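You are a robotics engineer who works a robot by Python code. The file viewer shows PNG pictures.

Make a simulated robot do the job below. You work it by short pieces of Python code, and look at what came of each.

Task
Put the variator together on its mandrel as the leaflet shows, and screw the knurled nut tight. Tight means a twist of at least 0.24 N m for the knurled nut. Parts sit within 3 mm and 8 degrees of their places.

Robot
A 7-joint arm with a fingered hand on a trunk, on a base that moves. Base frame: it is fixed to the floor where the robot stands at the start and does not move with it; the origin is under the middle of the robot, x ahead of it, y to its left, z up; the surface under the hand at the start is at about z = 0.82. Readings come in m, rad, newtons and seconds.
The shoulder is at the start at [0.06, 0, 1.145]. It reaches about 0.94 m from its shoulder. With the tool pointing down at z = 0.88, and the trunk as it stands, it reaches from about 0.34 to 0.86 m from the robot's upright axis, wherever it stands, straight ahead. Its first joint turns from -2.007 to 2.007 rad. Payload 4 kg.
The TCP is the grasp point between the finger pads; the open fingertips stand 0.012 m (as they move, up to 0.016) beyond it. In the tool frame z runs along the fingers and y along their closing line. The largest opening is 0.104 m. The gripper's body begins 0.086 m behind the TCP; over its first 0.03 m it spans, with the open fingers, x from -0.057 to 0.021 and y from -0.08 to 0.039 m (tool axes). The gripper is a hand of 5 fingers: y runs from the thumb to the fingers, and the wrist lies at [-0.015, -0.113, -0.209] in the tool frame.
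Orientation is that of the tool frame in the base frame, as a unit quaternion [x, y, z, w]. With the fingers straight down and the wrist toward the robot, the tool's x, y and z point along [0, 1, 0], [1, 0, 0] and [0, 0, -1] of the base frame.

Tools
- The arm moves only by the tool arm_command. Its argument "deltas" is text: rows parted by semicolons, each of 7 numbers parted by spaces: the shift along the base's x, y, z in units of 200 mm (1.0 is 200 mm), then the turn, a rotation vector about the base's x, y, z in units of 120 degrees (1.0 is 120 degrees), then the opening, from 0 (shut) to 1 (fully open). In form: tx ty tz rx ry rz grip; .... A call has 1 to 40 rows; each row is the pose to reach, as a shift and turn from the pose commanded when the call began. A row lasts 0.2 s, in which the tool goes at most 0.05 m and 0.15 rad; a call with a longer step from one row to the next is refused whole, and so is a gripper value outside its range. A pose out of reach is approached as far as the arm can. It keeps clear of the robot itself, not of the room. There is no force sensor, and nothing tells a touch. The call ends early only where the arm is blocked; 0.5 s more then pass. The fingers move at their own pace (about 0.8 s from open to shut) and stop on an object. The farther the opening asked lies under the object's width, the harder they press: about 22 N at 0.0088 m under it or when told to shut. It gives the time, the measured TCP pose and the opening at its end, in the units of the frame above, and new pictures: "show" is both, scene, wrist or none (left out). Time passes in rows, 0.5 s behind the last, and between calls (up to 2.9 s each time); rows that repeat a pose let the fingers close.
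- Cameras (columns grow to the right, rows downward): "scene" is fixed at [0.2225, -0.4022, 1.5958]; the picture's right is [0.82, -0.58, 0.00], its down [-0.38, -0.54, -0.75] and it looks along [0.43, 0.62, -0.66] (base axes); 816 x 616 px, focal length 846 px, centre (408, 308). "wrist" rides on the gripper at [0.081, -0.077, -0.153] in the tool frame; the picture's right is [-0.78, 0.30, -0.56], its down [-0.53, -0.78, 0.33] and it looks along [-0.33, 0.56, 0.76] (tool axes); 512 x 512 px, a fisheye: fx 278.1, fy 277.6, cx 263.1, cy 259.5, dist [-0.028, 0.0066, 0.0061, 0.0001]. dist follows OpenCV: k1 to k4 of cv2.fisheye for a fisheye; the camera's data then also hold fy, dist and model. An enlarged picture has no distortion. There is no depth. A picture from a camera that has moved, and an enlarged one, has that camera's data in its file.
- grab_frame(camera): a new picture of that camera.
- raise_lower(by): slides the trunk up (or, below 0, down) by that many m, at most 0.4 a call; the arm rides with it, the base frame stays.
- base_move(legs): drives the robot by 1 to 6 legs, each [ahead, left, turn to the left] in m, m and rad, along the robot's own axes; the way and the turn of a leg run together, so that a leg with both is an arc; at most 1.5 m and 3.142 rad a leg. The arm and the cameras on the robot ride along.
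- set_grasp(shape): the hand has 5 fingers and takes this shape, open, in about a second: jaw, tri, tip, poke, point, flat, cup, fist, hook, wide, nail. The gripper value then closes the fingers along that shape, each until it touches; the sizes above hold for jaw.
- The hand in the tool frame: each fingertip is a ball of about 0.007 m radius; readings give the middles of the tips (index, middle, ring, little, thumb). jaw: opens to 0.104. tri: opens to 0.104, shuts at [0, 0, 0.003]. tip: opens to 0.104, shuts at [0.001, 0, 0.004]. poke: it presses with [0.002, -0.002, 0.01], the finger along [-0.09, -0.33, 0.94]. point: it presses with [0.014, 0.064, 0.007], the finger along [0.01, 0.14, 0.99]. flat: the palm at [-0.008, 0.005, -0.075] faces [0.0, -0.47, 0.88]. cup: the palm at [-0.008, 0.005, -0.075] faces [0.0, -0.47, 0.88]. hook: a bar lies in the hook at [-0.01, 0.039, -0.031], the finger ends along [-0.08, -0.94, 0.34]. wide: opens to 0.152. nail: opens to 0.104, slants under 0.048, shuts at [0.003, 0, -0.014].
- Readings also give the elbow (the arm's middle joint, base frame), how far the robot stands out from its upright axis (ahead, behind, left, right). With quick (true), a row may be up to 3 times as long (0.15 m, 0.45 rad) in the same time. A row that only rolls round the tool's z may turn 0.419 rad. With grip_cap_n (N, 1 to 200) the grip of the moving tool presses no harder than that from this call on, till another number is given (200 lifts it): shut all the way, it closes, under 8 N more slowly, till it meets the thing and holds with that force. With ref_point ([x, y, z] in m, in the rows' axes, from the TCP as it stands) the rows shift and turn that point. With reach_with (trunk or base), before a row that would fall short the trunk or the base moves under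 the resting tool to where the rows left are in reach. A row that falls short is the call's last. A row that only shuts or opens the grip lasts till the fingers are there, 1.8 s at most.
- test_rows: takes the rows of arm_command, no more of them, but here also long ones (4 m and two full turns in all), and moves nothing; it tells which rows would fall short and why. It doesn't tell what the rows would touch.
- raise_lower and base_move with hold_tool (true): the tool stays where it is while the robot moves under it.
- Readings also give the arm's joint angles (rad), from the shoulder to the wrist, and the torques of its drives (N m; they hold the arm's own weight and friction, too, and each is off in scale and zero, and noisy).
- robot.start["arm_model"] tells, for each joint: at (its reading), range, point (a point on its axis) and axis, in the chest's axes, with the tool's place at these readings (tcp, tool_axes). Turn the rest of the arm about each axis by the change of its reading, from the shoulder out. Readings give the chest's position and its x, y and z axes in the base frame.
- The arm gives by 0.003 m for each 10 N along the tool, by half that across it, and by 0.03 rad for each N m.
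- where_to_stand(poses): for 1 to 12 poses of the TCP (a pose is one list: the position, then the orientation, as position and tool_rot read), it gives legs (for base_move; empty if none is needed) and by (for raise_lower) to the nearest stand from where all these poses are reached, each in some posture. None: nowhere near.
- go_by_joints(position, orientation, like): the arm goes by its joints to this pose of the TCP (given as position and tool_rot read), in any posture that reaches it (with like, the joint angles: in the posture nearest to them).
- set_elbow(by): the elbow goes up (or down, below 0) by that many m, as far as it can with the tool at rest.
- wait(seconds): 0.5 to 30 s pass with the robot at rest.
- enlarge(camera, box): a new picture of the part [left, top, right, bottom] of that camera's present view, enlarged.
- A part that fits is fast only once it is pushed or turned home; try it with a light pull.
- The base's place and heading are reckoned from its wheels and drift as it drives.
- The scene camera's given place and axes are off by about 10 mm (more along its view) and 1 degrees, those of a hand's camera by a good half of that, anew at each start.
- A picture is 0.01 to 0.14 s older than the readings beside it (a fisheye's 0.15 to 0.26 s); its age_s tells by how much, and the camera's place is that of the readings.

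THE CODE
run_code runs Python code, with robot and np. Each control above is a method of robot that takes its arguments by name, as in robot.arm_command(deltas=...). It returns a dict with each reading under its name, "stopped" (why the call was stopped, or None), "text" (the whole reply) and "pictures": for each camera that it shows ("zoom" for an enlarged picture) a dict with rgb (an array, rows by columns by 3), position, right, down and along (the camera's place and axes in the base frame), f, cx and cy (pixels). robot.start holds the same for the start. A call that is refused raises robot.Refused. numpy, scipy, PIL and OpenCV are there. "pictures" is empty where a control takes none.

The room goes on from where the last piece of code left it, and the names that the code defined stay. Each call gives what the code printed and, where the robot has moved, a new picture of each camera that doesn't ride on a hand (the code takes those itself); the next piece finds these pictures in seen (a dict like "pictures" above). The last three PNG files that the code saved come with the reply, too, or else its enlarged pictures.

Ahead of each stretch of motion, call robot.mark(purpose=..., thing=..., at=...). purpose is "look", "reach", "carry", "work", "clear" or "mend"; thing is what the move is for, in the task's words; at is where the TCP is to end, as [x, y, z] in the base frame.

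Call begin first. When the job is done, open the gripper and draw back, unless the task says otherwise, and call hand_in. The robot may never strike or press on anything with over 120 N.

Request:
begin()

```text
The code runs in /workdir/runs/start0.
time_s: 0.0
position: [0.5268, 0.1739, 1.1184]
tool_rot: [0.708, 0.707, -0.001, 0.0]
opening: 0.1038
shape: jaw
fingertips: [[0.0062, 0.0578, 0.0038], [-0.0113, 0.0592, 0.0041], [-0.0272, 0.0586, -0.0001], [-0.0429, 0.057, -0.0185], [-0.0003, -0.0592, 0.0015]]
joint angles: [-0.716, 0.222, -0.337, 1.827, -0.339, 0.529, 0.651]
joint torques: [0.17, -12.99, -0.83, -10.61, -0.16, -0.64, 0.08]
elbow: [0.1177, 0.0505, 1.49]
trunk travel left (down, up): [-0.725, 0.265]
robot x, y, heading: [0.0007, -0.0009, 0.001]
stands out: [0.603, 0.276, 0.276, 0.276]
chest position: [0.0012, 0.0008, 1.1439]
chest axes: [[1.0, 0.0, -0.001], [0.0, 1.0, -0.0011], [0.001, 0.0011, 1.0]]
at 0 s; pictures: scene
```

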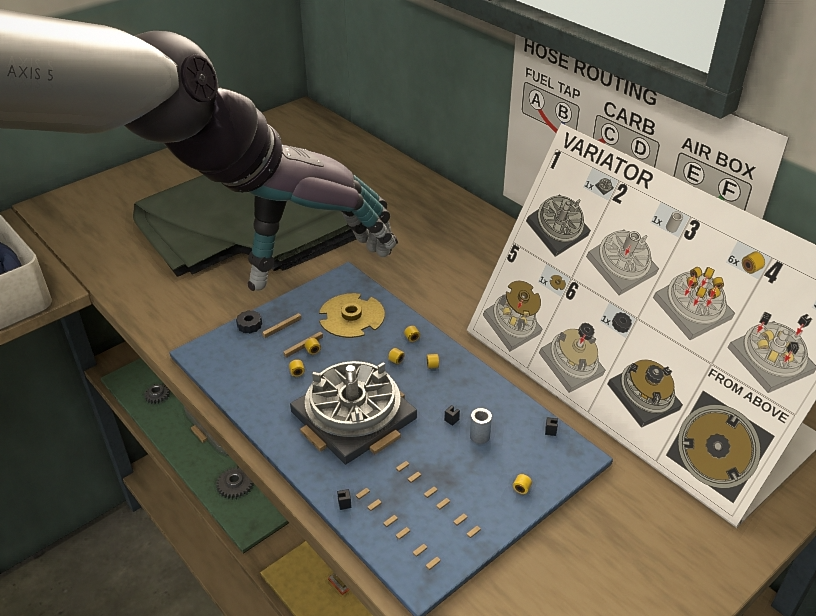

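```python
from PIL import Image
import json
print(robot.start.keys())
print(robot.start['arm_model'])
def zoom(cam, box, name):
    r = robot.enlarge(camera=cam, box=box)
    p = r['pictures']['zoom']
    Image.fromarray(p['rgb']).save(name)
    print(name, p['rgb'].shape, {k:v for k,v in p.items() if k!='rgb'})
    return p
z1=zoom('scene',[480,120,680,290],'l1.png')
z2=zoom('scene',[630,210,816,400],'l2.png')
z3=zoom('scene',[470,240,690,430],'l3.png')
```

```text
dict_keys(['stopped', 'text', 'time_s', 'position', 'tool_rot', 'opening', 'shape', 'fingertips', 'joint angles', 'joint torques', 'elbow', 'trunk travel left (down, up)', 'robot x, y, heading', 'stands out', 'chest position', 'chest axes', 'pictures', 'arm_model'])
{'at': [-0.71506, 0.22113, -0.33755, 1.82701, -0.33842, 0.52918, 0.65031], 'range': [[-1.95477, 1.95477], [-0.31416, 2.70526], [-2.56563, 2.56563], [0.03491, 2.6529], [-2.86234, 2.86234], [-2.00713, 2.00713], [-3.00197, 3.00197]], 'point': [[0.0589, -0.0012, -0.0998], [0.0588, -0.0013, 0.0002], [0.0761, 0.0137, 0.1026], [0.1164, 0.0486, 0.3418], [0.2106, 0.0829, 0.2918], [0.4107, 0.1558, 0.1856], [0.4529, 0.1559, 0.1297]], 'axis': [[0.001, 0.0011, -1.0], [-0.6557, 0.755, 0.0002], [0.1646, 0.1427, 0.976], [-0.3748, 0.9243, -0.072], [0.8409, 0.3062, -0.4463], [-0.4832, 0.7962, -0.3641], [0.6027, 0.0009, -0.7979]], 'slides': [False, False, False, False, False, False, False], 'tcp': [0.5245, 0.171, -0.0235], 'tool_axes': [[-0.0001, 1.0, 0.0011], [1.0, 0.0001, 0.0011], [0.0011, 0.0011, -1.0]]}
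l1.png (616, 816, 3) {'position': array([ 0.2225, -0.4022,  1.5958]), 'right': array([ 0.8175, -0.576 ,  0.    ]), 'down': array([-0.3786, -0.5374, -0.7535]), 'along': array([ 0.434 ,  0.616 , -0.6574]), 'f': 3066.3, 'cx': -215.2, 'cy': 681.2, 'age_s': 0.111}
l2.png (616, 816, 3) {'position': array([ 0.2225, -0.4022,  1.5958]), 'right': array([ 0.8175, -0.576 ,  0.    ]), 'down': array([-0.3786, -0.5374, -0.7535]), 'along': array([ 0.434 ,  0.616 , -0.6574]), 'f': 2743.5, 'cx': -506.8, 'cy': 317.7, 'age_s': 0.111}
l3.png (616, 816, 3) {'position': array([ 0.2225, -0.4022,  1.5958]), 'right': array([ 0.8175, -0.576 ,  0.    ]), 'down': array([-0.3786, -0.5374, -0.7535]), 'along': array([ 0.434 ,  0.616 , -0.6574]), 'f': 2743.5, 'cx': -149.6, 'cy': 220.5, 'age_s': 0.111}
at 0 s; pictures: l1.png, l2.png, l3.png
```

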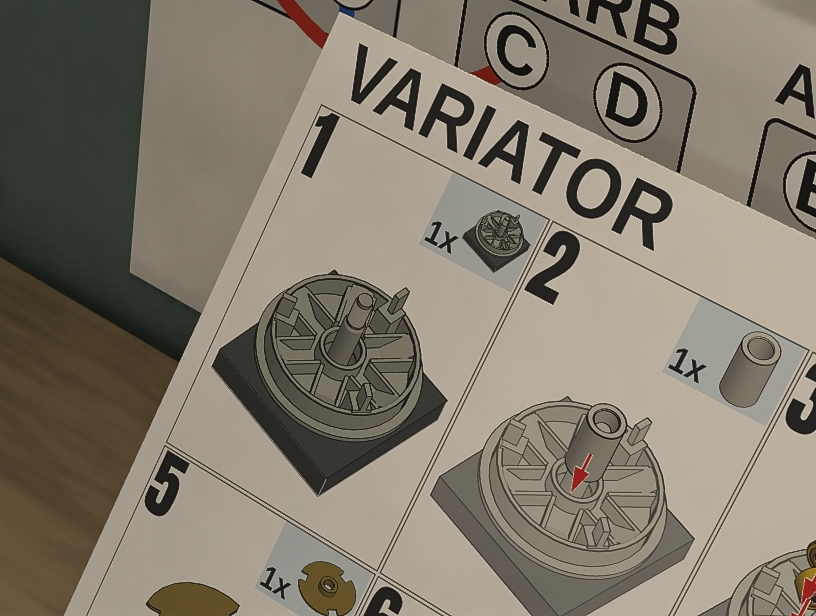

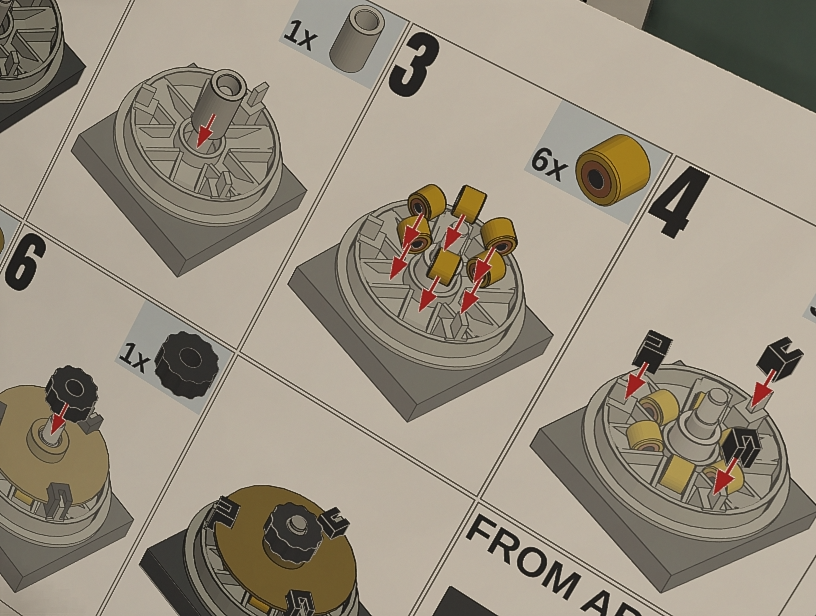

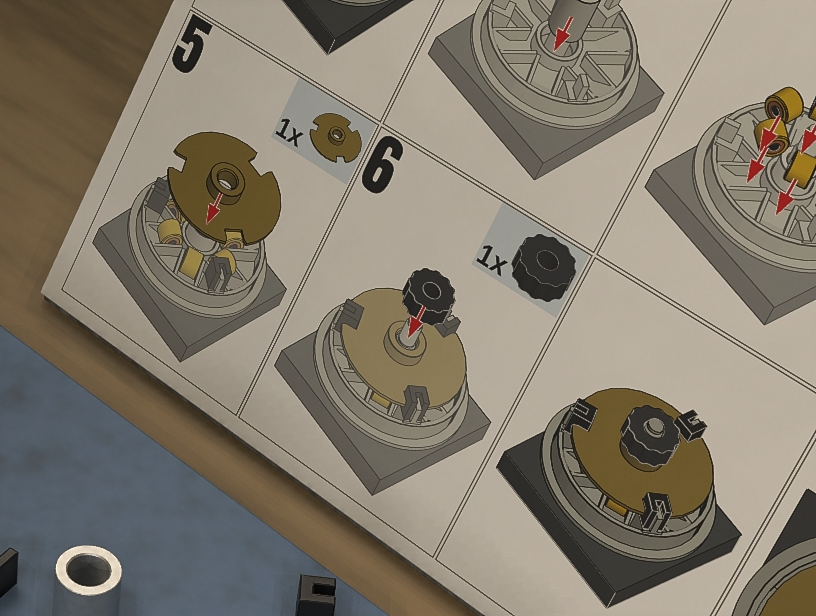

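```python
z1=zoom('scene',[690,290,816,400],'l1.png')
z2=zoom('scene',[650,375,816,515],'l2.png')
z3=zoom('scene',[640,250,750,345],'l3.png')
```

```text
l1.png (616, 816, 3) {'position': array([ 0.2225, -0.4022,  1.5958]), 'right': array([ 0.8175, -0.576 ,  0.    ]), 'down': array([-0.3786, -0.5374, -0.7535]), 'along': array([ 0.434 ,  0.616 , -0.6574]), 'f': 4738.8, 'cx': -1468.8, 'cy': 100.8, 'age_s': 0.111}
l2.png (616, 816, 3) {'position': array([ 0.2225, -0.4022,  1.5958]), 'right': array([ 0.8175, -0.576 ,  0.    ]), 'down': array([-0.3786, -0.5374, -0.7535]), 'along': array([ 0.434 ,  0.616 , -0.6574]), 'f': 3723.4, 'cx': -979.2, 'cy': -294.8, 'age_s': 0.111}
l3.png (616, 816, 3) {'position': array([ 0.2225, -0.4022,  1.5958]), 'right': array([ 0.8175, -0.576 ,  0.    ]), 'down': array([-0.3786, -0.5374, -0.7535]), 'along': array([ 0.434 ,  0.616 , -0.6574]), 'f': 5487.1, 'cx': -1453.0, 'cy': 376.1, 'age_s': 0.111}
at 0 s; pictures: l1.png, l2.png, l3.png
```

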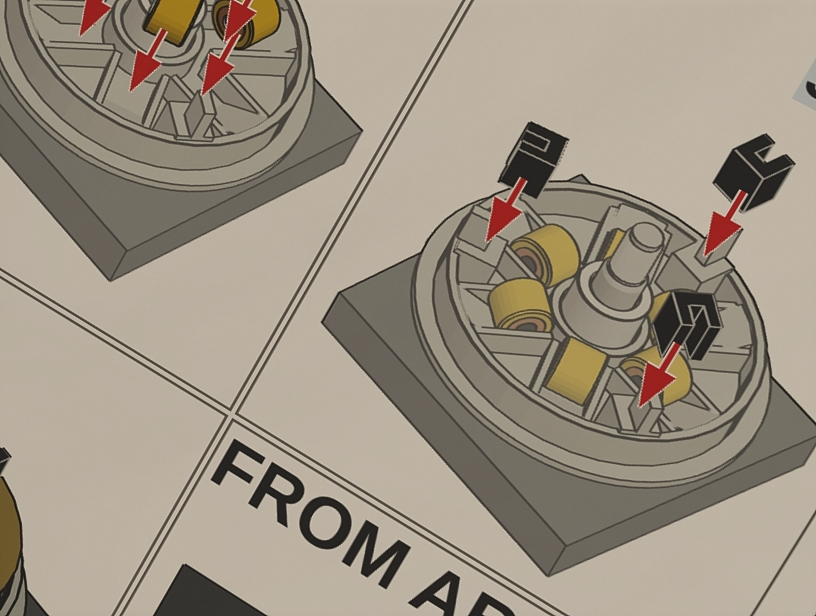

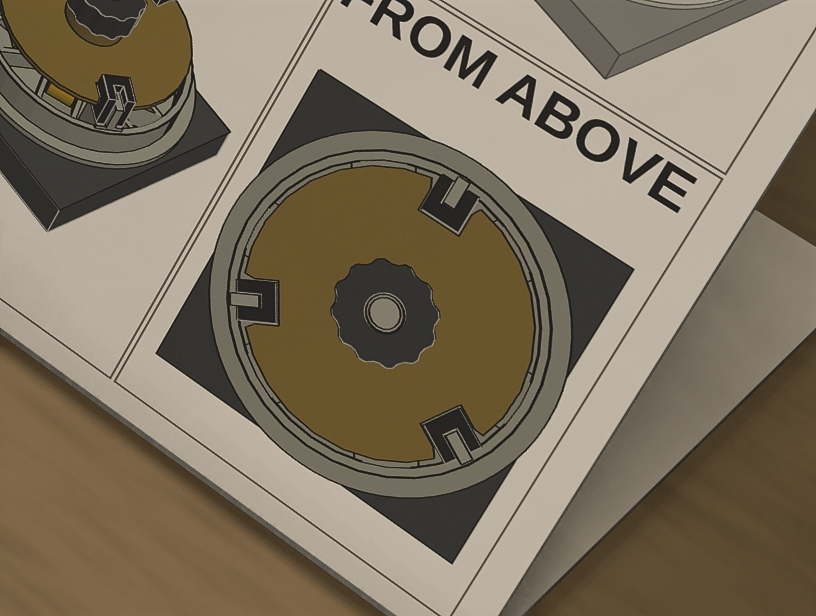

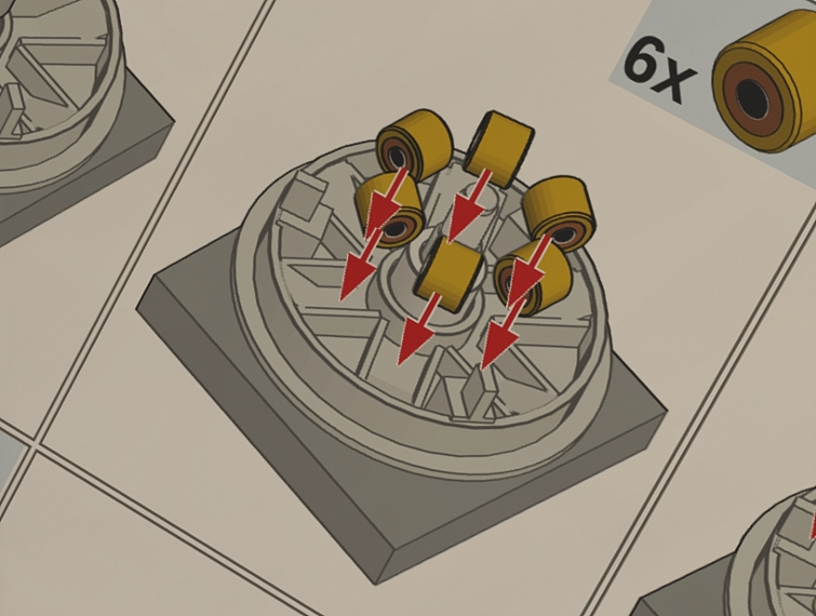

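```python
z1=zoom('scene',[285,345,421,465],'l1.png')
z2=zoom('scene',[225,280,450,390],'l2.png')
z3=zoom('scene',[425,390,575,505],'l3.png')
```

```text
l1.png (616, 816, 3) {'position': array([ 0.2225, -0.4022,  1.5958]), 'right': array([ 0.8175, -0.576 ,  0.    ]), 'down': array([-0.3786, -0.5374, -0.7535]), 'along': array([ 0.434 ,  0.616 , -0.6574]), 'f': 4343.9, 'cx': 690.3, 'cy': -189.9, 'age_s': 0.111}
l2.png (616, 816, 3) {'position': array([ 0.2225, -0.4022,  1.5958]), 'right': array([ 0.8175, -0.576 ,  0.    ]), 'down': array([-0.3786, -0.5374, -0.7535]), 'along': array([ 0.434 ,  0.616 , -0.6574]), 'f': 3069.0, 'cx': 663.7, 'cy': 210.1, 'age_s': 0.111}
l3.png (616, 816, 3) {'position': array([ 0.2225, -0.4022,  1.5958]), 'right': array([ 0.8175, -0.576 ,  0.    ]), 'down': array([-0.3786, -0.5374, -0.7535]), 'along': array([ 0.434 ,  0.616 , -0.6574]), 'f': 4532.8, 'cx': -84.8, 'cy': -439.2, 'age_s': 0.111}
at 0 s; pictures: l1.png, l2.png, l3.png
```

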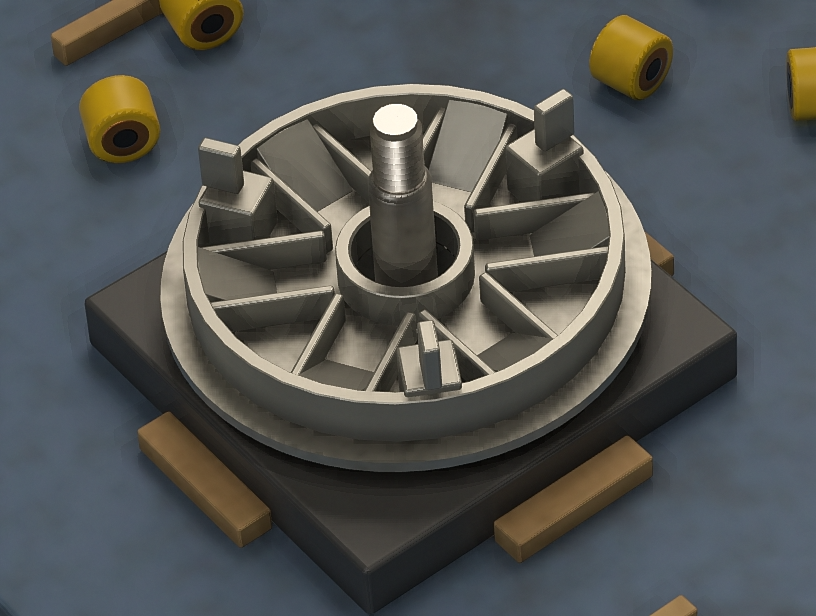

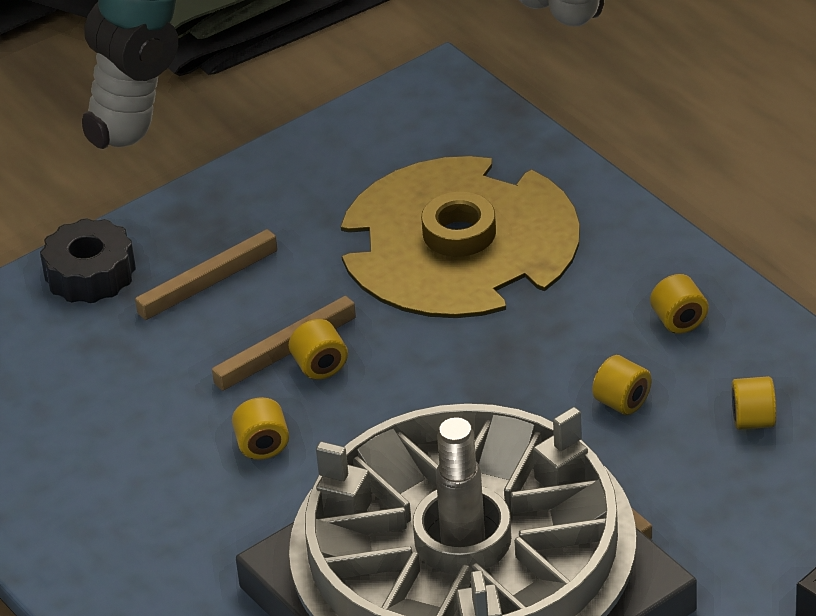

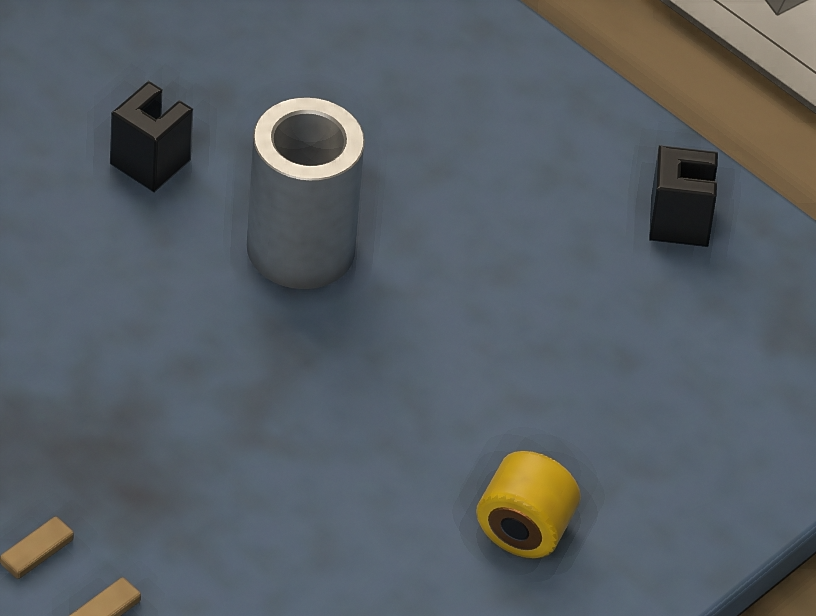

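```python
r=robot.grab_frame(camera='wrist')
pw=r['pictures']['wrist']
print({k:v for k,v in pw.items() if k!='rgb'})
Image.fromarray(pw['rgb']).resize((1024,1024),Image.LANCZOS).save('w.png')
S=robot.start['pictures']['scene']
print({k:v for k,v in S.items() if k!='rgb'})
def ray(p,u,v):
    d=np.array(p['along'])+np.array(p['right'])*(u-p['cx'])/p['f']+np.array(p['down'])*(v-p['cy'])/p['f']
    return np.array(p['position']),d/np.linalg.norm(d)
def onz(p,u,v,z):
    o,d=ray(p,u,v); return o+d*(z-o[2])/d[2]
for n,(u,v,z) in dict(nut=(249,320,.83),plate=(351,312,.83),r1=(296,367,.83),r2=(312,345,.83),r3=(396,355,.83),r4=(411,333,.83),r5=(433,361,.83),r6=(522,484,.83),s1=(452,414,.83),s2=(551,426,.83),s3=(344,499,.83),sleeve=(480,436,.82),mand=(352,398,.86),m1=(172,355,.82),m2=(348,263,.82),m3=(611,461,.82),m4=(420,614,.82)).items():
    print(n,onz(S,u,v,z).round(4))
z3=zoom('scene',[325,450,490,580],'l3.png')
```

```text
{'position': array([0.4504, 0.2554, 1.2733]), 'right': array([ 0.2979, -0.776 ,  0.5561]), 'down': array([-0.7773, -0.5353, -0.3307]), 'along': array([ 0.5542, -0.3337, -0.7625]), 'f': 278.1, 'cx': 263.1, 'cy': 259.5, 'fy': 277.6, 'dist': array([-0.028 ,  0.0066,  0.0061,  0.0001]), 'model': 'fisheye', 'age_s': 0.233}
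{'position': array([ 0.2225, -0.4022,  1.5958]), 'right': array([ 0.8175, -0.576 ,  0.    ]), 'down': array([-0.3786, -0.5374, -0.7535]), 'along': array([ 0.434 ,  0.616 , -0.6574]), 'f': 846.2, 'cx': 408.0, 'cy': 308.0, 'age_s': 0.111}
nut [0.5377 0.4192 0.83  ]
plate [0.6595 0.3535 0.83  ]
r1 [0.5455 0.3041 0.83  ]
r2 [0.5827 0.3275 0.83  ]
r3 [0.6621 0.2487 0.83  ]
r4 [0.7022 0.2717 0.83  ]
r5 [0.6947 0.2122 0.83  ]
r6 [ 0.6603 -0.0009  0.83  ]
s1 [0.6596 0.1262 0.83  ]
s2 [0.7441 0.0435 0.83  ]
s3 [0.4878 0.0959 0.83  ]
sleeve [0.6713 0.0863 0.82  ]
mand [0.5613 0.1934 0.86  ]
m1 [0.4277 0.4263 0.82  ]
m2 [0.7204 0.4592 0.82  ]
m3 [ 0.7715 -0.0301  0.82  ]
m4 [ 0.48   -0.0572  0.82  ]
l3.png (616, 816, 3) {'position': array([ 0.2225, -0.4022,  1.5958]), 'right': array([ 0.8175, -0.576 ,  0.    ]), 'down': array([-0.3786, -0.5374, -0.7535]), 'along': array([ 0.434 ,  0.616 , -0.6574]), 'f': 4009.8, 'cx': 410.4, 'cy': -672.9, 'age_s': 0.111}
at 0 s; pictures: w.png, l3.png
```

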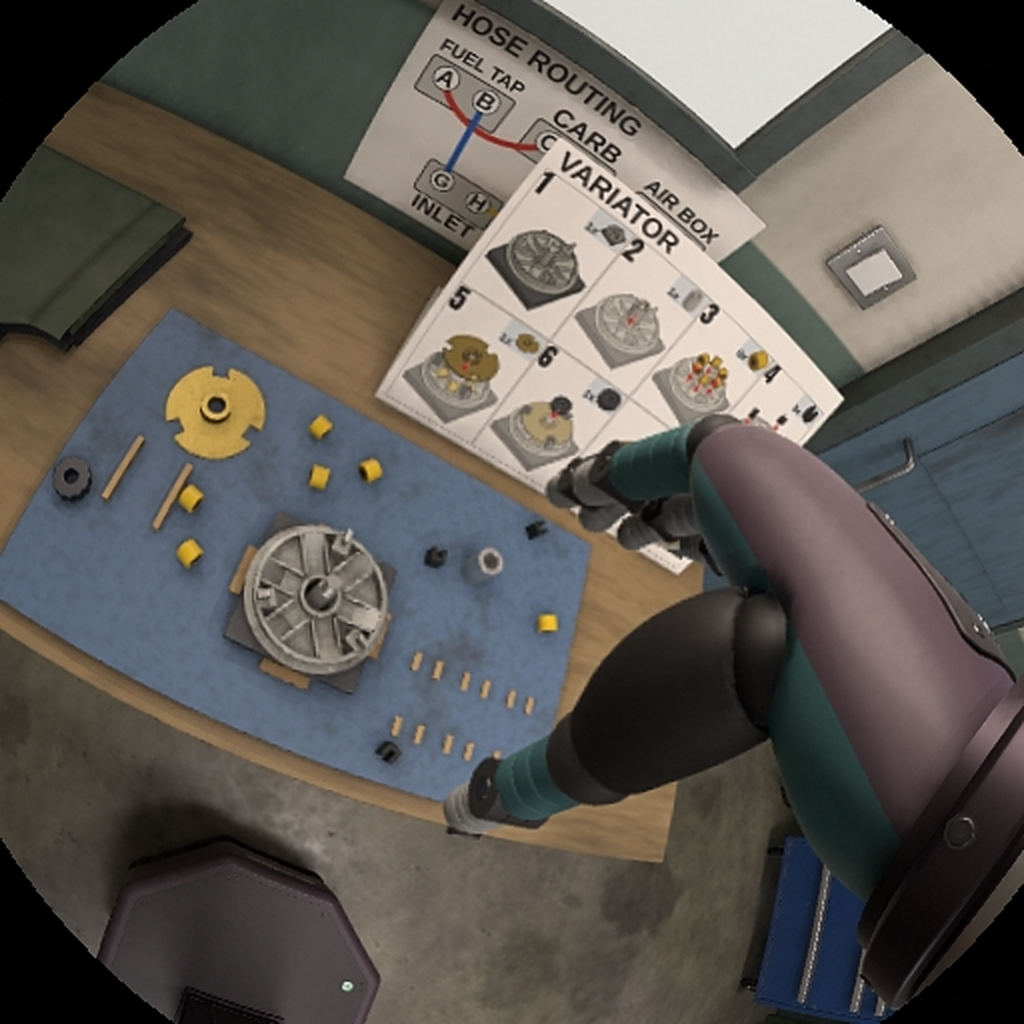

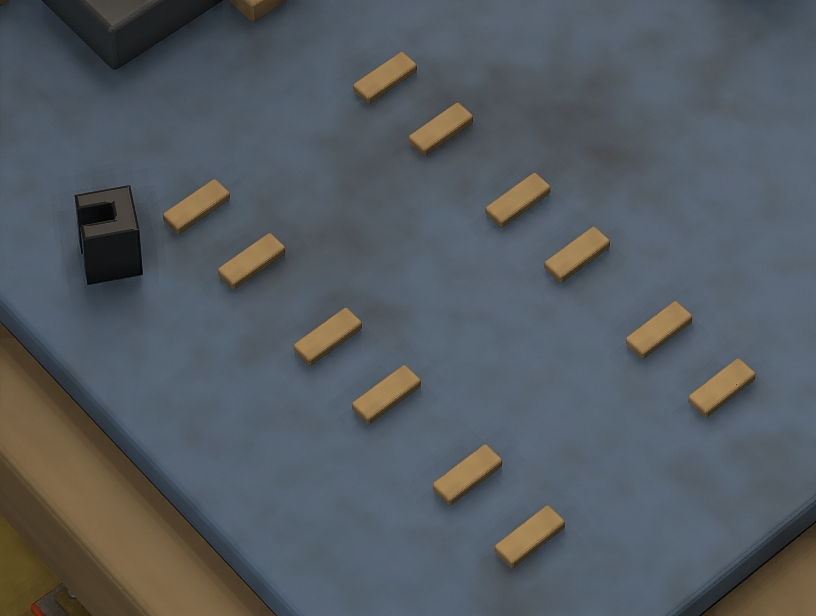

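```python
import pickle, os
PICS={}
def zoom(cam, box, name, show=True):
    r = robot.enlarge(camera=cam, box=box)
    p = r['pictures']['zoom']
    p['cam']=cam
    p['tcp']=np.array(r['position']) if 'position' in r else None
    p['rot']=np.array(r['tool_rot']) if 'tool_rot' in r else None
    PICS[name]=p
    if show: Image.fromarray(p['rgb']).save(name+'.png')
    print(name, p['rgb'].shape, {k:(np.round(v,4).tolist() if isinstance(v,np.ndarray) else v) for k,v in p.items() if k!='rgb'})
    return p
r = robot.enlarge(camera='wrist', box=[108,250,208,350])
print(r.keys(), r['text'])
zoom('wrist',[108,250,208,350],'w0a')
zoom('wrist',[20,170,140,290],'w0b')
zoom('wrist',[185,245,295,355],'w0c')
```

```text
dict_keys(['stopped', 'text', '4.01 times; it has an f, cx and cy of its own', 'pictures']) 4.01 times; it has an f, cx and cy of its own
w0a (512, 512, 3) {'position': [0.4504, 0.2554, 1.2733], 'right': [0.2979, -0.776, 0.5561], 'down': [-0.7773, -0.5353, -0.3307], 'along': [0.5542, -0.3337, -0.7625], 'f': 1116.0, 'cx': 736.3, 'cy': 62.3, 'age_s': 0.233, 'cam': 'wrist', 'tcp': None, 'rot': None}
w0b (512, 512, 3) {'position': [0.4504, 0.2554, 1.2733], 'right': [0.2979, -0.776, 0.5561], 'down': [-0.7773, -0.5353, -0.3307], 'along': [0.5542, -0.3337, -0.7625], 'f': 622.3, 'cx': 810.0, 'cy': 356.8, 'age_s': 0.233, 'cam': 'wrist', 'tcp': None, 'rot': None}
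w0c (512, 512, 3) {'position': [0.4504, 0.2554, 1.2733], 'right': [0.2979, -0.776, 0.5561], 'down': [-0.7773, -0.5353, -0.3307], 'along': [0.5542, -0.3337, -0.7625], 'f': 1205.7, 'cx': 365.6, 'cy': 64.4, 'age_s': 0.233, 'cam': 'wrist', 'tcp': None, 'rot': None}
at 0 s; pictures: w0a.png, w0b.png, w0c.png
```

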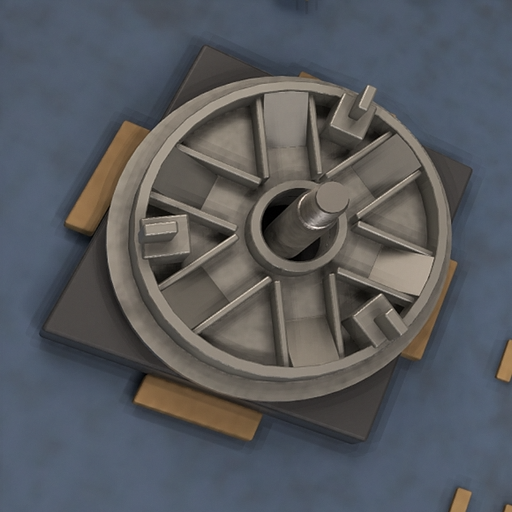

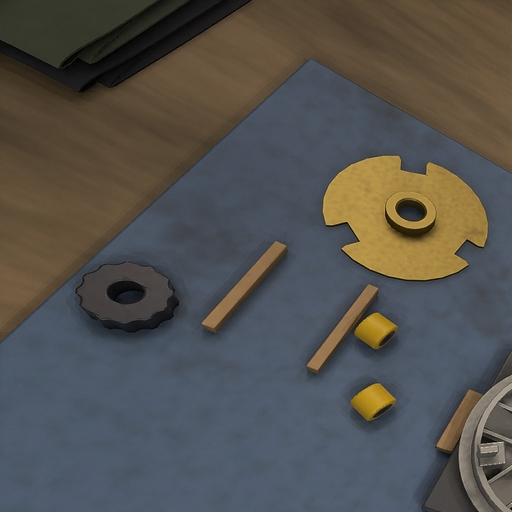

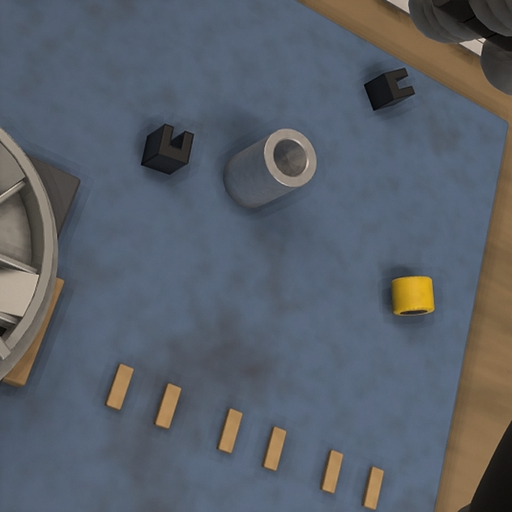

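```python
def cam(base,f,cx,cy):
    d={k:base[k] for k in ('position','right','down','along')}; d.update(f=f,cx=cx,cy=cy); return d
def tri(obs):
    A=np.zeros((3,3));b=np.zeros(3); rs=[]
    for p,u,v in obs:
        o,d=ray(p,u,v); M=np.eye(3)-np.outer(d,d); A+=M;b+=M@o; rs.append((o,M))
    X=np.linalg.solve(A,b)
    return X,[float(np.linalg.norm(M@(X-o))) for o,M in rs]
sA=cam(S,4343.9,690.3,-189.9); sB=cam(S,3069.0,663.7,210.1); sC=cam(S,4532.8,-84.8,-439.2); sD=cam(S,4009.8,410.4,-672.9)
wa,wb,wc=PICS['w0a'],PICS['w0b'],PICS['w0c']
T={'mand':[(sA,396,121),(wa,332,197)],'sleeve':[(sC,309,138),(wc,290,157)],'plate':[(sB,458,214),(wb,410,210)],'nut':[(sB,86,247),(wb,126,291)],
'matcorner':[(sB,448,43),(wb,312,59)],'basecorner':[(sA,371,570),(wa,364,440)],'basecornerL':[(sA,86,300),(wa,42,333)],'basecornerR':[(sA,736,333),(wa,471,168)],
'hubtop':[(sA,405,247),(wa,299,225)],'fin1':[(sA,220,146),(wa,160,229)],'fin2':[(sA,553,99),(wa,368,98)],'fin3':[(sA,428,336),(wa,395,323)],
'strip1':[(sD,385,74),(wc,120,386)],'strip6':[(sD,722,384),(wc,374,487)]}
for k,o in T.items():
    X,e=tri(o); print(k,X.round(4),np.round(e,4))
```

```text
mand [0.5788 0.2116 0.8888] [0.0063 0.0063]
sleeve [0.6831 0.0909 0.8533] [0.0088 0.0088]
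plate [0.6863 0.3857 0.8057] [0.0081 0.0081]
nut [0.5582 0.4632 0.792 ] [0.0033 0.0033]
matcorner [0.756  0.5037 0.7876] [0.0107 0.0107]
basecorner [0.5272 0.1484 0.8255] [0.0042 0.0042]
basecornerL [0.5165 0.2635 0.8177] [0.0031 0.0031]
basecornerR [0.6396 0.1603 0.8264] [0.0078 0.0078]
hubtop [0.5789 0.2118 0.846 ] [0.0059 0.0059]
fin1 [0.5521 0.2515 0.8613] [0.0048 0.0048]
fin2 [0.6253 0.2161 0.8671] [0.0074 0.0074]
fin3 [0.5578 0.1677 0.8678] [0.0055 0.0055]
strip1 [0.5796 0.106  0.8161] [0.0064 0.0064]
strip6 [ 0.5894 -0.0137  0.8226] [0.007 0.007]
at 0 s; pictures: none, as the robot has not moved
```

```python
src = r'''
import numpy as np, cv2, time
from PIL import Image
from scipy.spatial.transform import Rotation as Rot
from scipy.optimize import least_squares
from scipy.ndimage import map_coordinates, gaussian_filter1d
def camR(p):
    R=np.array([p['right'],p['down'],p['along']],float).T
    U,_,Vt=np.linalg.svd(R); return U@Vt
class View:
    """tiles of one camera at one pose"""
    def __init__(s,kind,name):
        s.kind=kind; s.name=name; s.tiles=[]; s.d=np.zeros(6)
    def add(s,p):
        if not s.tiles:
            s.R0=camR(p); s.t0=np.array(p['position'],float)
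        s.tiles.append(dict(rgb=np.array(p['rgb']),f=float(p['f']),cx=float(p['cx']),cy=float(p['cy'])))
    def pose(s,c=None,d=None):
        c=CAL[s.kind] if c is None else c
        d=s.d if d is None else d
        R=s.R0@Rot.from_rotvec(c[:3]).as_matrix(); t=s.t0+s.R0@c[3:6]
        if s.kind=='wrist':
            Q=Rot.from_rotvec(d[:3]).as_matrix()
            R=Q@R; t=s.tcp+Q@(t-s.tcp)+d[3:6]
        return R,t
    def proj(s,X,pose=None):
        R,t=pose or s.pose(); Y=(np.asarray(X)-t)@R
        return Y[...,:2]/Y[...,2:3]
    def rays(s,n):
        R,t=s.pose(); n=np.asarray(n,float)
        d=np.concatenate([n,np.ones(n.shape[:-1]+(1,))],-1)@R.T
        return t,d/np.linalg.norm(d,axis=-1,keepdims=True)
    def onz(s,n,z):
        t,d=s.rays(n); return t+d*((z-t[2])/d[...,2:3])
    def sample(s,n):
        n=np.asarray(n); sh=n.shape[:-1]; n=n.reshape(-1,2)
        out=np.full((len(n),3),np.nan,np.float32); best=np.full(len(n),-1.0)
        for T in s.tiles:
            H,W=T['rgb'].shape[:2]
            u=n[:,0]*T['f']+T['cx']-.5; v=n[:,1]*T['f']+T['cy']-.5
            m=np.minimum(np.minimum(u,W-1-u),np.minimum(v,H-1-v))
            sc=np.where(m>=0,T['f']*(1+np.minimum(m,60)/600),-1)
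            k=sc>best
            if k.any():
                for ch in range(3): out[k,ch]=map_coordinates(T['rgb'][...,ch].astype(np.float32),[v[k],u[k]],order=1)
                best[k]=sc[k]
        return out.reshape(sh+(3,))
CAL={'scene':np.zeros(6),'wrist':np.zeros(6)}
VIEWS={}
class Canvas:
    """virtual picture: a camera turned to look at X (mode cam) or a map of the plane z (mode top: x up, y left)"""
    def __init__(s,view,X,half,size=800,mode='cam',gain=1.0,gamma=1.0):
        s.v=view; s.size=size; s.mode=mode; X=np.array(X,float); s.X=X; s.half=half
        R,t=view.pose(); s.t=t
        if mode=='cam':
            a=X-t; a/=np.linalg.norm(a); r=np.cross(a,[0,0,1.]); r/=np.linalg.norm(r); dn=np.cross(a,r)
        else:
            a=np.array([0,0,-1.]); r=np.array([0,-1.,0]); dn=np.array([-1.,0,0])
        s.a,s.r,s.dn=a,r,dn; s.k=2*half/size
        g=np.arange(size)+.5
        uu,vv=np.meshgrid(g,g)
        im=np.nan_to_num(view.sample(view.proj(s.p3(np.stack([uu,vv],-1)))))
        im=255*np.clip(im*gain/255,0,1)**gamma
        s.im=np.ascontiguousarray(im.astype(np.uint8)); s.raw=s.im.copy()
        s.R=R
    def p3(s,uv):
        uv=np.asarray(uv,float)
        return s.X+(uv[...,:1]-s.size/2)*s.k*s.r+(uv[...,1:2]-s.size/2)*s.k*s.dn
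    def n(s,uv):
        return s.v.proj(s.p3(uv),(s.R,s.t))
    def uvn(s,n):
        n=np.asarray(n); d=np.concatenate([n,np.ones(n.shape[:-1]+(1,))],-1)@s.R.T
        Q=s.t+d*(((s.X-s.t)@s.a)/(d@s.a))[...,None]-s.X
        return np.stack([Q@s.r,Q@s.dn],-1)/s.k+s.size/2
    def uv(s,P): return s.uvn(s.v.proj(P))
    def line(s,P,col=(255,0,0),closed=False):
        q=(s.uv(P)-.5)*16
        cv2.polylines(s.im,[np.round(q).astype(np.int32)],closed,col,1,cv2.LINE_AA,4); return s
    def dots(s,P,col=(255,0,0),r=1,isn=False):
        q=s.uvn(P) if isn else s.uv(np.atleast_2d(P))
        for a in q:
            if np.all(np.abs(a)<1e5): cv2.circle(s.im,tuple(np.round((a-.5)*16).astype(int).tolist()),int(r*16),col,-1,cv2.LINE_AA,4)
        return s
    def save(s,name): Image.fromarray(s.im).save(name); return s
def side(name,*cs):
    Image.fromarray(np.concatenate([c.im for c in cs],1)).save(name)
def tri2(obs):
    A=np.zeros((3,3));b=np.zeros(3); rs=[]
    for v,n in obs:
        o,d=v.rays(n); M=np.eye(3)-np.outer(d,d); A+=M;b+=M@o; rs.append((o,M))
    X=np.linalg.solve(A,b)
    return X,[round(float(np.linalg.norm(M@(X-o))),5) for o,M in rs]
def rawpix(kind,R0,t0,X):
    c=CAL[kind]; R=R0@Rot.from_rotvec(c[:3]).as_matrix(); t=t0+R0@c[3:6]
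    Y=(np.asarray(X)-t)@R
    if kind=='scene': return np.array([408+846.2*Y[0]/Y[2],308+846.2*Y[1]/Y[2]])
    r=np.hypot(Y[0],Y[1]); th=np.arctan2(r,Y[2]); td=th*(1-0.028*th**2+0.0066*th**4+0.0061*th**6+0.0001*th**8)
    return np.array([263.1+278.1*td*Y[0]/r,259.5+277.6*td*Y[1]/r])
'''
open('vis.py','w').write(src); exec(src)
LAST=robot.start
def snap(kind,name,pts=(),boxes=(),wide=None):
    v=View(kind,name); v.tcp=np.array(LAST['position']); v.q=np.array(LAST['tool_rot']); v.tips=np.array(LAST['fingertips']); v.open=LAST['opening']
    p=robot.grab_frame(camera=kind)['pictures'][kind]; v.raw=np.array(p['rgb'])
    R0=camR(p); t0=np.array(p['position'],float)
    bs=[list(b) for b in boxes]
    W,H=(816,616) if kind=='scene' else (512,512)
    for X in pts:
        sc=X[3] if len(X)>3 else 1
        u=rawpix(kind,R0,t0,X[:3]); hw,hh=(68*sc,51*sc) if kind=='scene' else (42*sc,42*sc)
        u=[np.clip(u[0],hw,W-hw),np.clip(u[1],hh,H-hh)]
        bs.append([int(round(u[0]-hw)),int(round(u[1]-hh)),int(round(u[0]+hw)),int(round(u[1]+hh))])
    for b in bs:
        try: v.add(robot.enlarge(camera=kind,box=b)['pictures']['zoom'])
        except robot.Refused as e: print('refused',b,e)
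    VIEWS[name]=v; return v
t=time.time()
bs=[[x,y,x+136,y+102] for x in range(160,600,120) for y in (250,338,426,514)]
s0=snap('scene','s0',boxes=bs+[[200,130,336,232],[200,210,336,312],[310,170,446,272]])
bs=[[x,y,x+70,y+70] for x in range(0,290,60) for y in (145,205,265,325)]
w0=snap('wrist','w0',boxes=bs+[[205,365,275,435],[260,210,340,290]])
print(time.time()-t,[int(T['f']) for T in w0.tiles])
Canvas(s0,[0.6,0.2,0.82],0.29,1200,'top').save('a.png'); Canvas(w0,[0.6,0.2,0.82],0.29,1200,'top').save('b.png')
```

```text
53.708624601364136 [699, 830, 789, 646, 1100, 1260, 1211, 1032, 1498, 1655, 1605, 1431, 1740, 1910, 1889, 1627, 1807, 1910, 1910, 1704, 1438, 1710]
at 0 s; pictures: a.png, b.png
```

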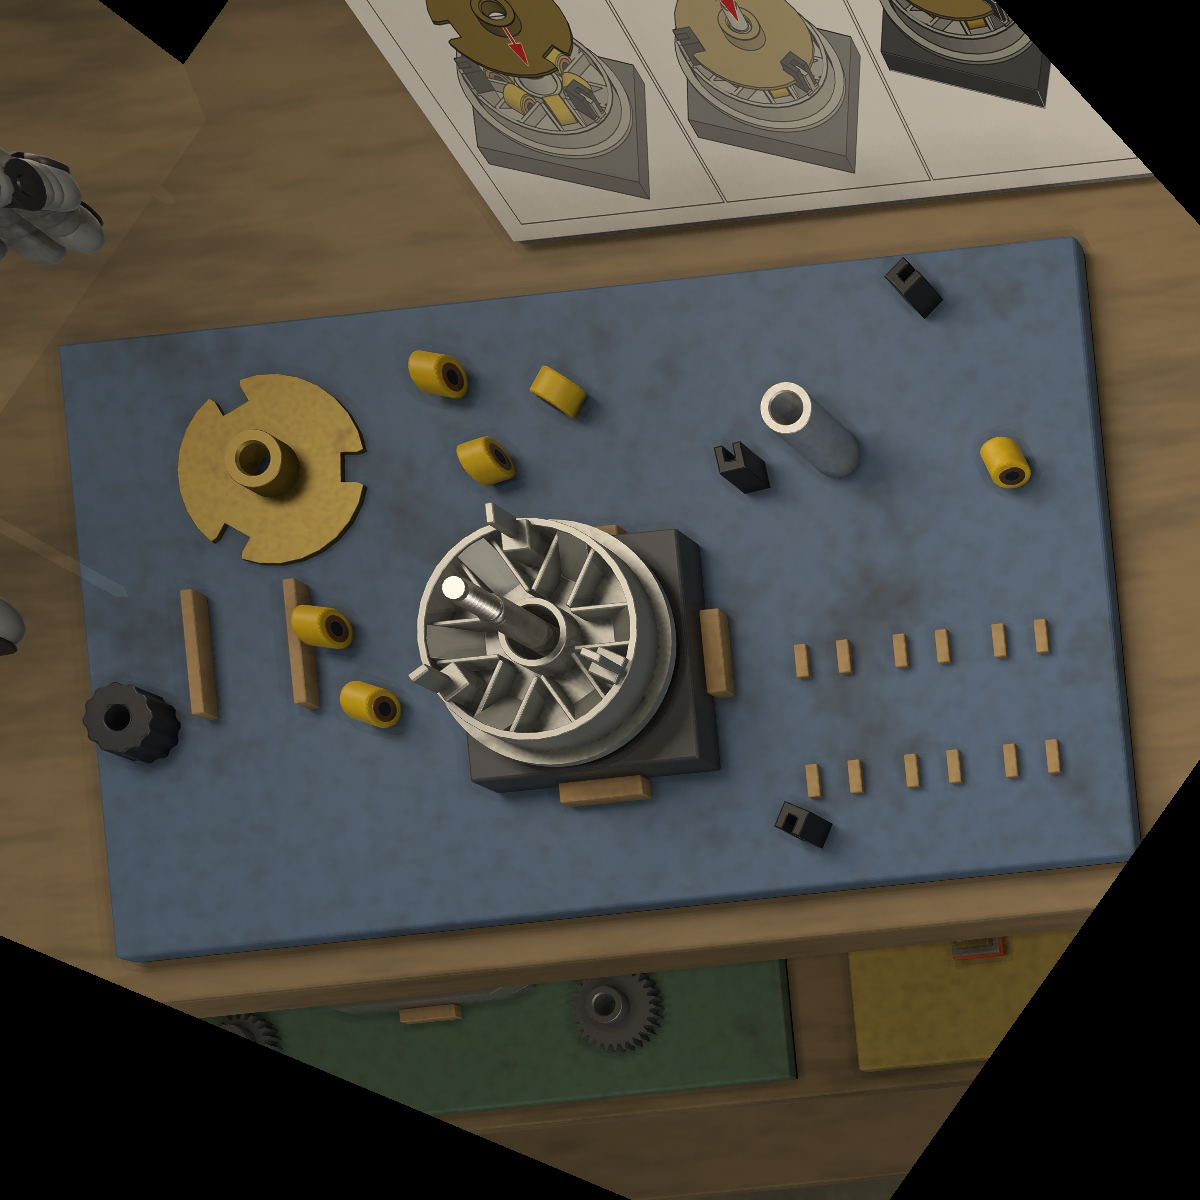

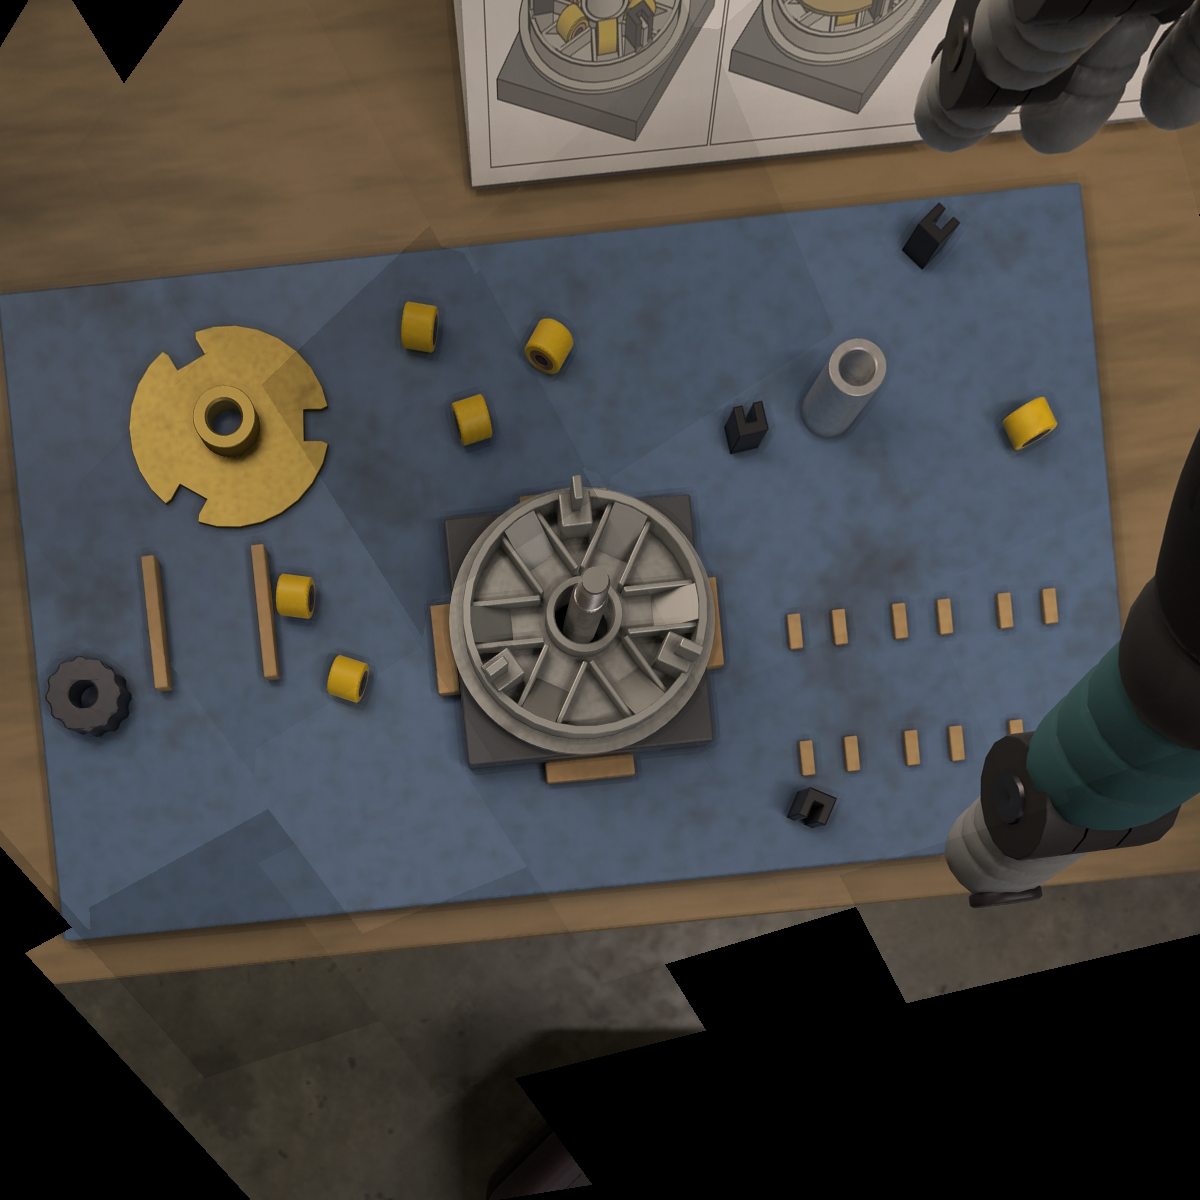

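```python
def toolR(v): return Rot.from_quat(v.q).as_matrix()
def tipsW(v): return v.tcp+v.tips@toolR(v).T
def circ(c,r,n=72,a0=0,a1=360,axis=(0,0,1)):
    ax=np.array(axis,float); ax/=np.linalg.norm(ax)
    if abs(ax[2])>0.7: e1=np.array([1.,0,0])-ax*ax[0]
    else: e1=np.array([0,0,1.])-ax*ax[2]
    e1/=np.linalg.norm(e1); e2=np.cross(ax,e1)
    a=np.radians(np.linspace(a0,a1,n))
    return np.array(c)+r*(np.cos(a)[:,None]*e1+np.sin(a)[:,None]*e2)
def drawtips(c,v):
    for X in tipsW(v): c.line(circ(X,0.007,axis=X-c.t),(0,255,0))
    return c
W=tipsW(s0); print(W)
side('a.png',drawtips(Canvas(s0,W[4],0.035,600),s0),drawtips(Canvas(s0,W[1],0.035,600),s0))
side('b.png',drawtips(Canvas(w0,W[4],0.03,600),w0),drawtips(Canvas(w0,W[1],0.03,600),w0))
```

```text
[[0.58460327 0.18001287 1.1145096 ]
 [0.58597812 0.1625105  1.11423238]
 [0.58536161 0.14661731 1.1184557 ]
 [0.58376546 0.13094559 1.13688013]
 [0.46759757 0.17368162 1.11698404]]
at 0 s; pictures: a.png, b.png
```

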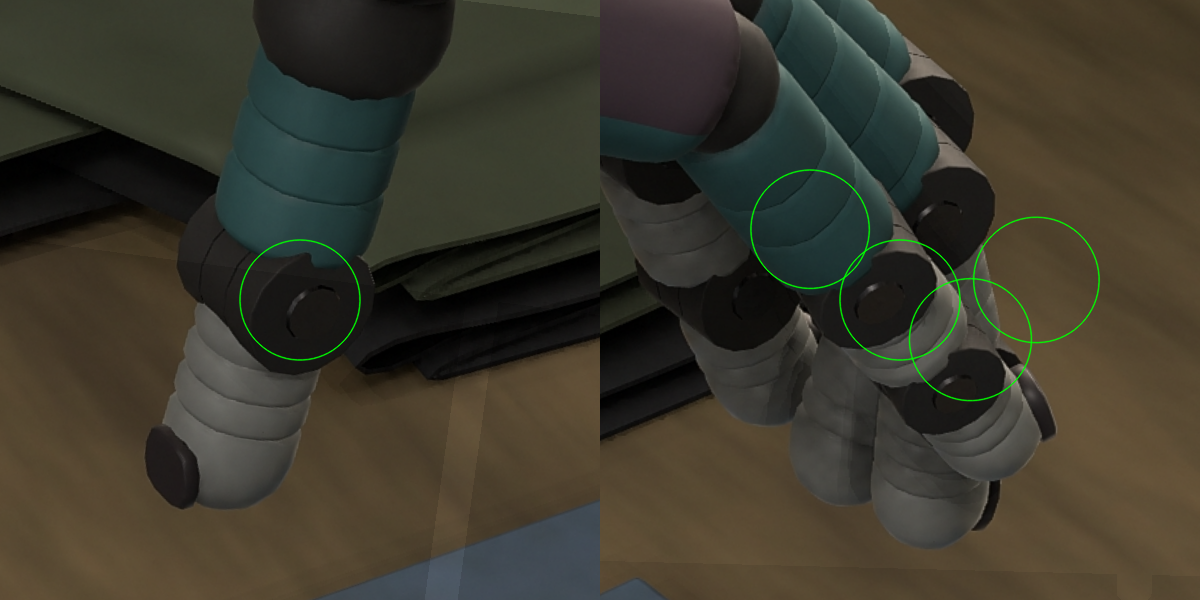

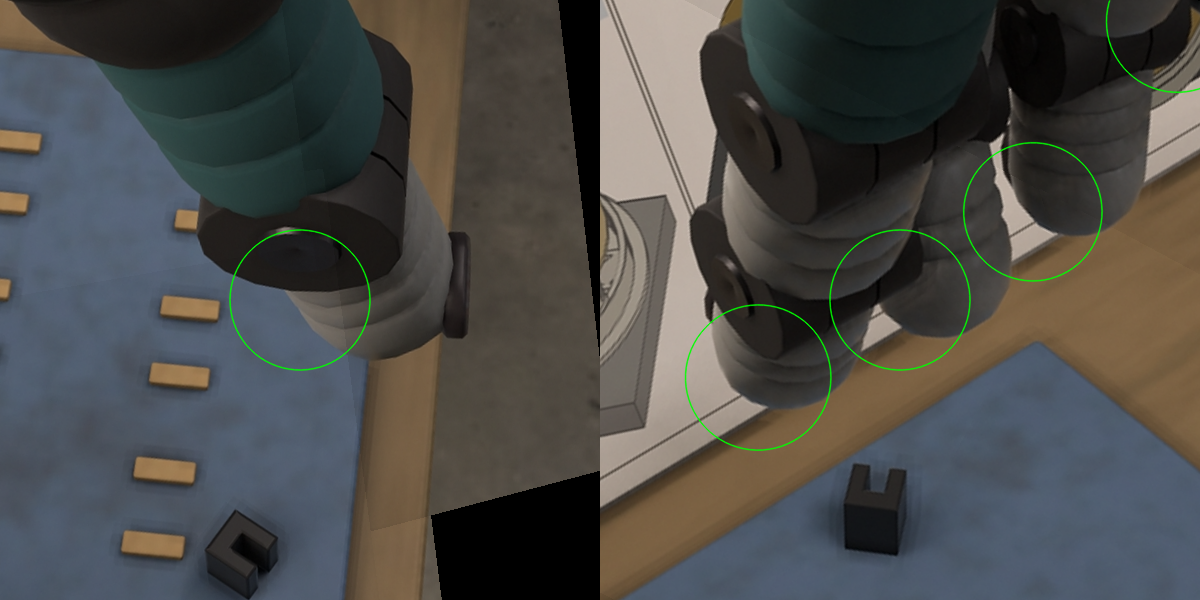

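```python
ca=Canvas(s0,[0.6,0.2,0.82],0.29,1200,'top'); cb=Canvas(w0,[0.6,0.2,0.82],0.29,1200,'top')
OBS=[]  # (point name, view, n, sigma m)
for nm,a,b in [('mFL',(60,346),None),('mFR',(1074,237),(1080,183)),('mNL',(117,957),(66,938)),('mand',(453,587),(595,580)),('sleeve',(785,407),(857,366)),('plate',(253,458),(224,417)),('nut',(117,717),(83,693)),
  ('st1',(801,660),(795,631)),('st2',(1041,635),(1049,605)),('st3',(812,780),(807,757)),('st4',(953,766),(956,743)),('L1',(192,652),(156,622)),('L2',(294,641),(264,611))]:
    if b is None: continue
    OBS+= [(nm,s0,ca.n(a),0.0007),(nm,w0,cb.n(b),0.0007)]
OBS+=[('mFL',s0,np.array([(448-663.7)/3069,(43-210.1)/3069]),0.0007),('mFL',w0,np.array([(312-810)/622.3,(59-356.8)/622.3]),0.001)]
TIPOBS=[]
c1,c2=Canvas(s0,W[4],0.035,600),Canvas(s0,W[1],0.035,600)
TIPOBS+=[(s0,4,c1.n((235,447))),(s0,0,c2.n((152,368))),(s0,1,c2.n((247,447))),(s0,2,c2.n((330,490))),(s0,3,c2.n((381,423)))]
c1,c2=Canvas(w0,W[4],0.03,600),Canvas(w0,W[1],0.03,600)
TIPOBS+=[(w0,4,c1.n((378,285))),(w0,0,c2.n((190,335))),(w0,1,c2.n((340,265))),(w0,2,c2.n((480,168)))]
names=sorted({o[0] for o in OBS})
X0={n:tri2([(o[1],o[2]) for o in OBS if o[0]==n])[0] for n in names}
def res(x):
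    c={'scene':x[:6],'wrist':x[6:12]}; P={n:x[12+3*i:15+3*i] for i,n in enumerate(names)}
    r=[x[:3]/0.015,x[3:6]/np.array([0.008,0.008,0.015]),x[6:9]/0.009,x[9:12]/np.array([0.005,0.005,0.008])]
    for n,v,m,sg in OBS:
        ps=v.pose(c[v.kind]); dep=(P[n]-ps[1])@ps[0][:,2]
        r.append((v.proj(P[n],ps)-m)*dep/sg)
    for v,i,m in TIPOBS:
        ps=v.pose(c[v.kind]); X=tipsW(v)[i]; dep=(X-ps[1])@ps[0][:,2]
        r.append((v.proj(X,ps)-m)*dep/0.001)
    for g in (['mFL','mFR','mNL'],['st1','st2','st3','st4'],['L1','L2']):
        z=np.array([P[n][2] for n in g]); r.append((z-z.mean())/0.0003)
    return np.concatenate(r)
x0=np.concatenate([np.zeros(12)]+[X0[n] for n in names])
sol=least_squares(res,x0,x_scale=0.01); x=sol.x
cov=np.linalg.inv(sol.jac.T@sol.jac); sd=np.sqrt(np.diag(cov))
print(sol.cost,x[:6].round(4),x[6:12].round(4)); print(sd[:12].round(4))
for i,n in enumerate(names): print(n,x[12+3*i:15+3*i].round(4),sd[12+3*i:15+3*i].round(4))
print(res(x).round(1))
CAL['scene']=x[:6].copy(); CAL['wrist']=x[6:12].copy()
```

```text
7.63175939183819 [ 0.0121 -0.0016  0.0035  0.0063 -0.0073  0.003 ] [-0.0039 -0.0091  0.0018 -0.0013 -0.0025  0.0131]
[0.0045 0.0048 0.0045 0.0039 0.0036 0.0057 0.0057 0.0042 0.0051 0.001
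 0.0014 0.0014]
L1 [0.5873 0.4065 0.836 ] [0.0021 0.0027 0.0032]
L2 [0.5922 0.3571 0.836 ] [0.002  0.0023 0.0032]
mFL [0.7412 0.4814 0.8277] [0.0034 0.0037 0.0033]
mFR [ 0.79   -0.0172  0.8277] [0.0031 0.0022 0.0033]
mNL [0.4427 0.4519 0.8277] [0.0021 0.0033 0.0033]
mand [0.5808 0.2145 0.909 ] [0.0014 0.0012 0.0022]
nut [0.554  0.4378 0.8409] [0.0022 0.0031 0.0036]
plate [0.6791 0.3744 0.8386] [0.0025 0.0025 0.0034]
sleeve [0.6858 0.0991 0.8646] [0.002  0.0015 0.0027]
st1 [0.584  0.1141 0.8305] [0.0018 0.0015 0.0028]
st2 [ 0.5956 -0.0024  0.8305] [0.002  0.0018 0.0028]
st3 [0.526  0.1086 0.8305] [0.0016 0.0015 0.0028]
st4 [0.5324 0.0401 0.8305] [0.0018 0.0016 0.0028]
[ 0.8 -0.1  0.2  0.8 -0.9  0.2 -0.4 -1.   0.2 -0.3 -0.5  1.6  0.1  0.1
 -0.2 -0.   0.4 -0.  -0.2  0.2 -0.1  0.1  0.1 -0.1  0.  -0.  -0.   0.
 -0.3  0.2  0.2 -0.3 -0.1  0.   0.1 -0.1 -0.   0.1 -0.1 -0.1 -0.  -0.3
  0.2  0.2  0.2  0.1 -0.3  0.1  0.1 -0.1 -0.   0.1  0.   0.2 -0.  -0.1
 -0.3 -0.   0.2 -0.1 -0.1 -0.3  0.1  0.3 -0.4 -0.9  1.   0.7  0.4 -0.2
 -1.1 -0.4  0.4  0.5  1.3  0.2 -1.   0.3 -0.1 -0.3 -0.4 -0.1 -0.   0.1
 -0.   0.  -0.1  0.1 -0.   0.  -0. ]
at 0 s; pictures: none, as the robot has not moved
```

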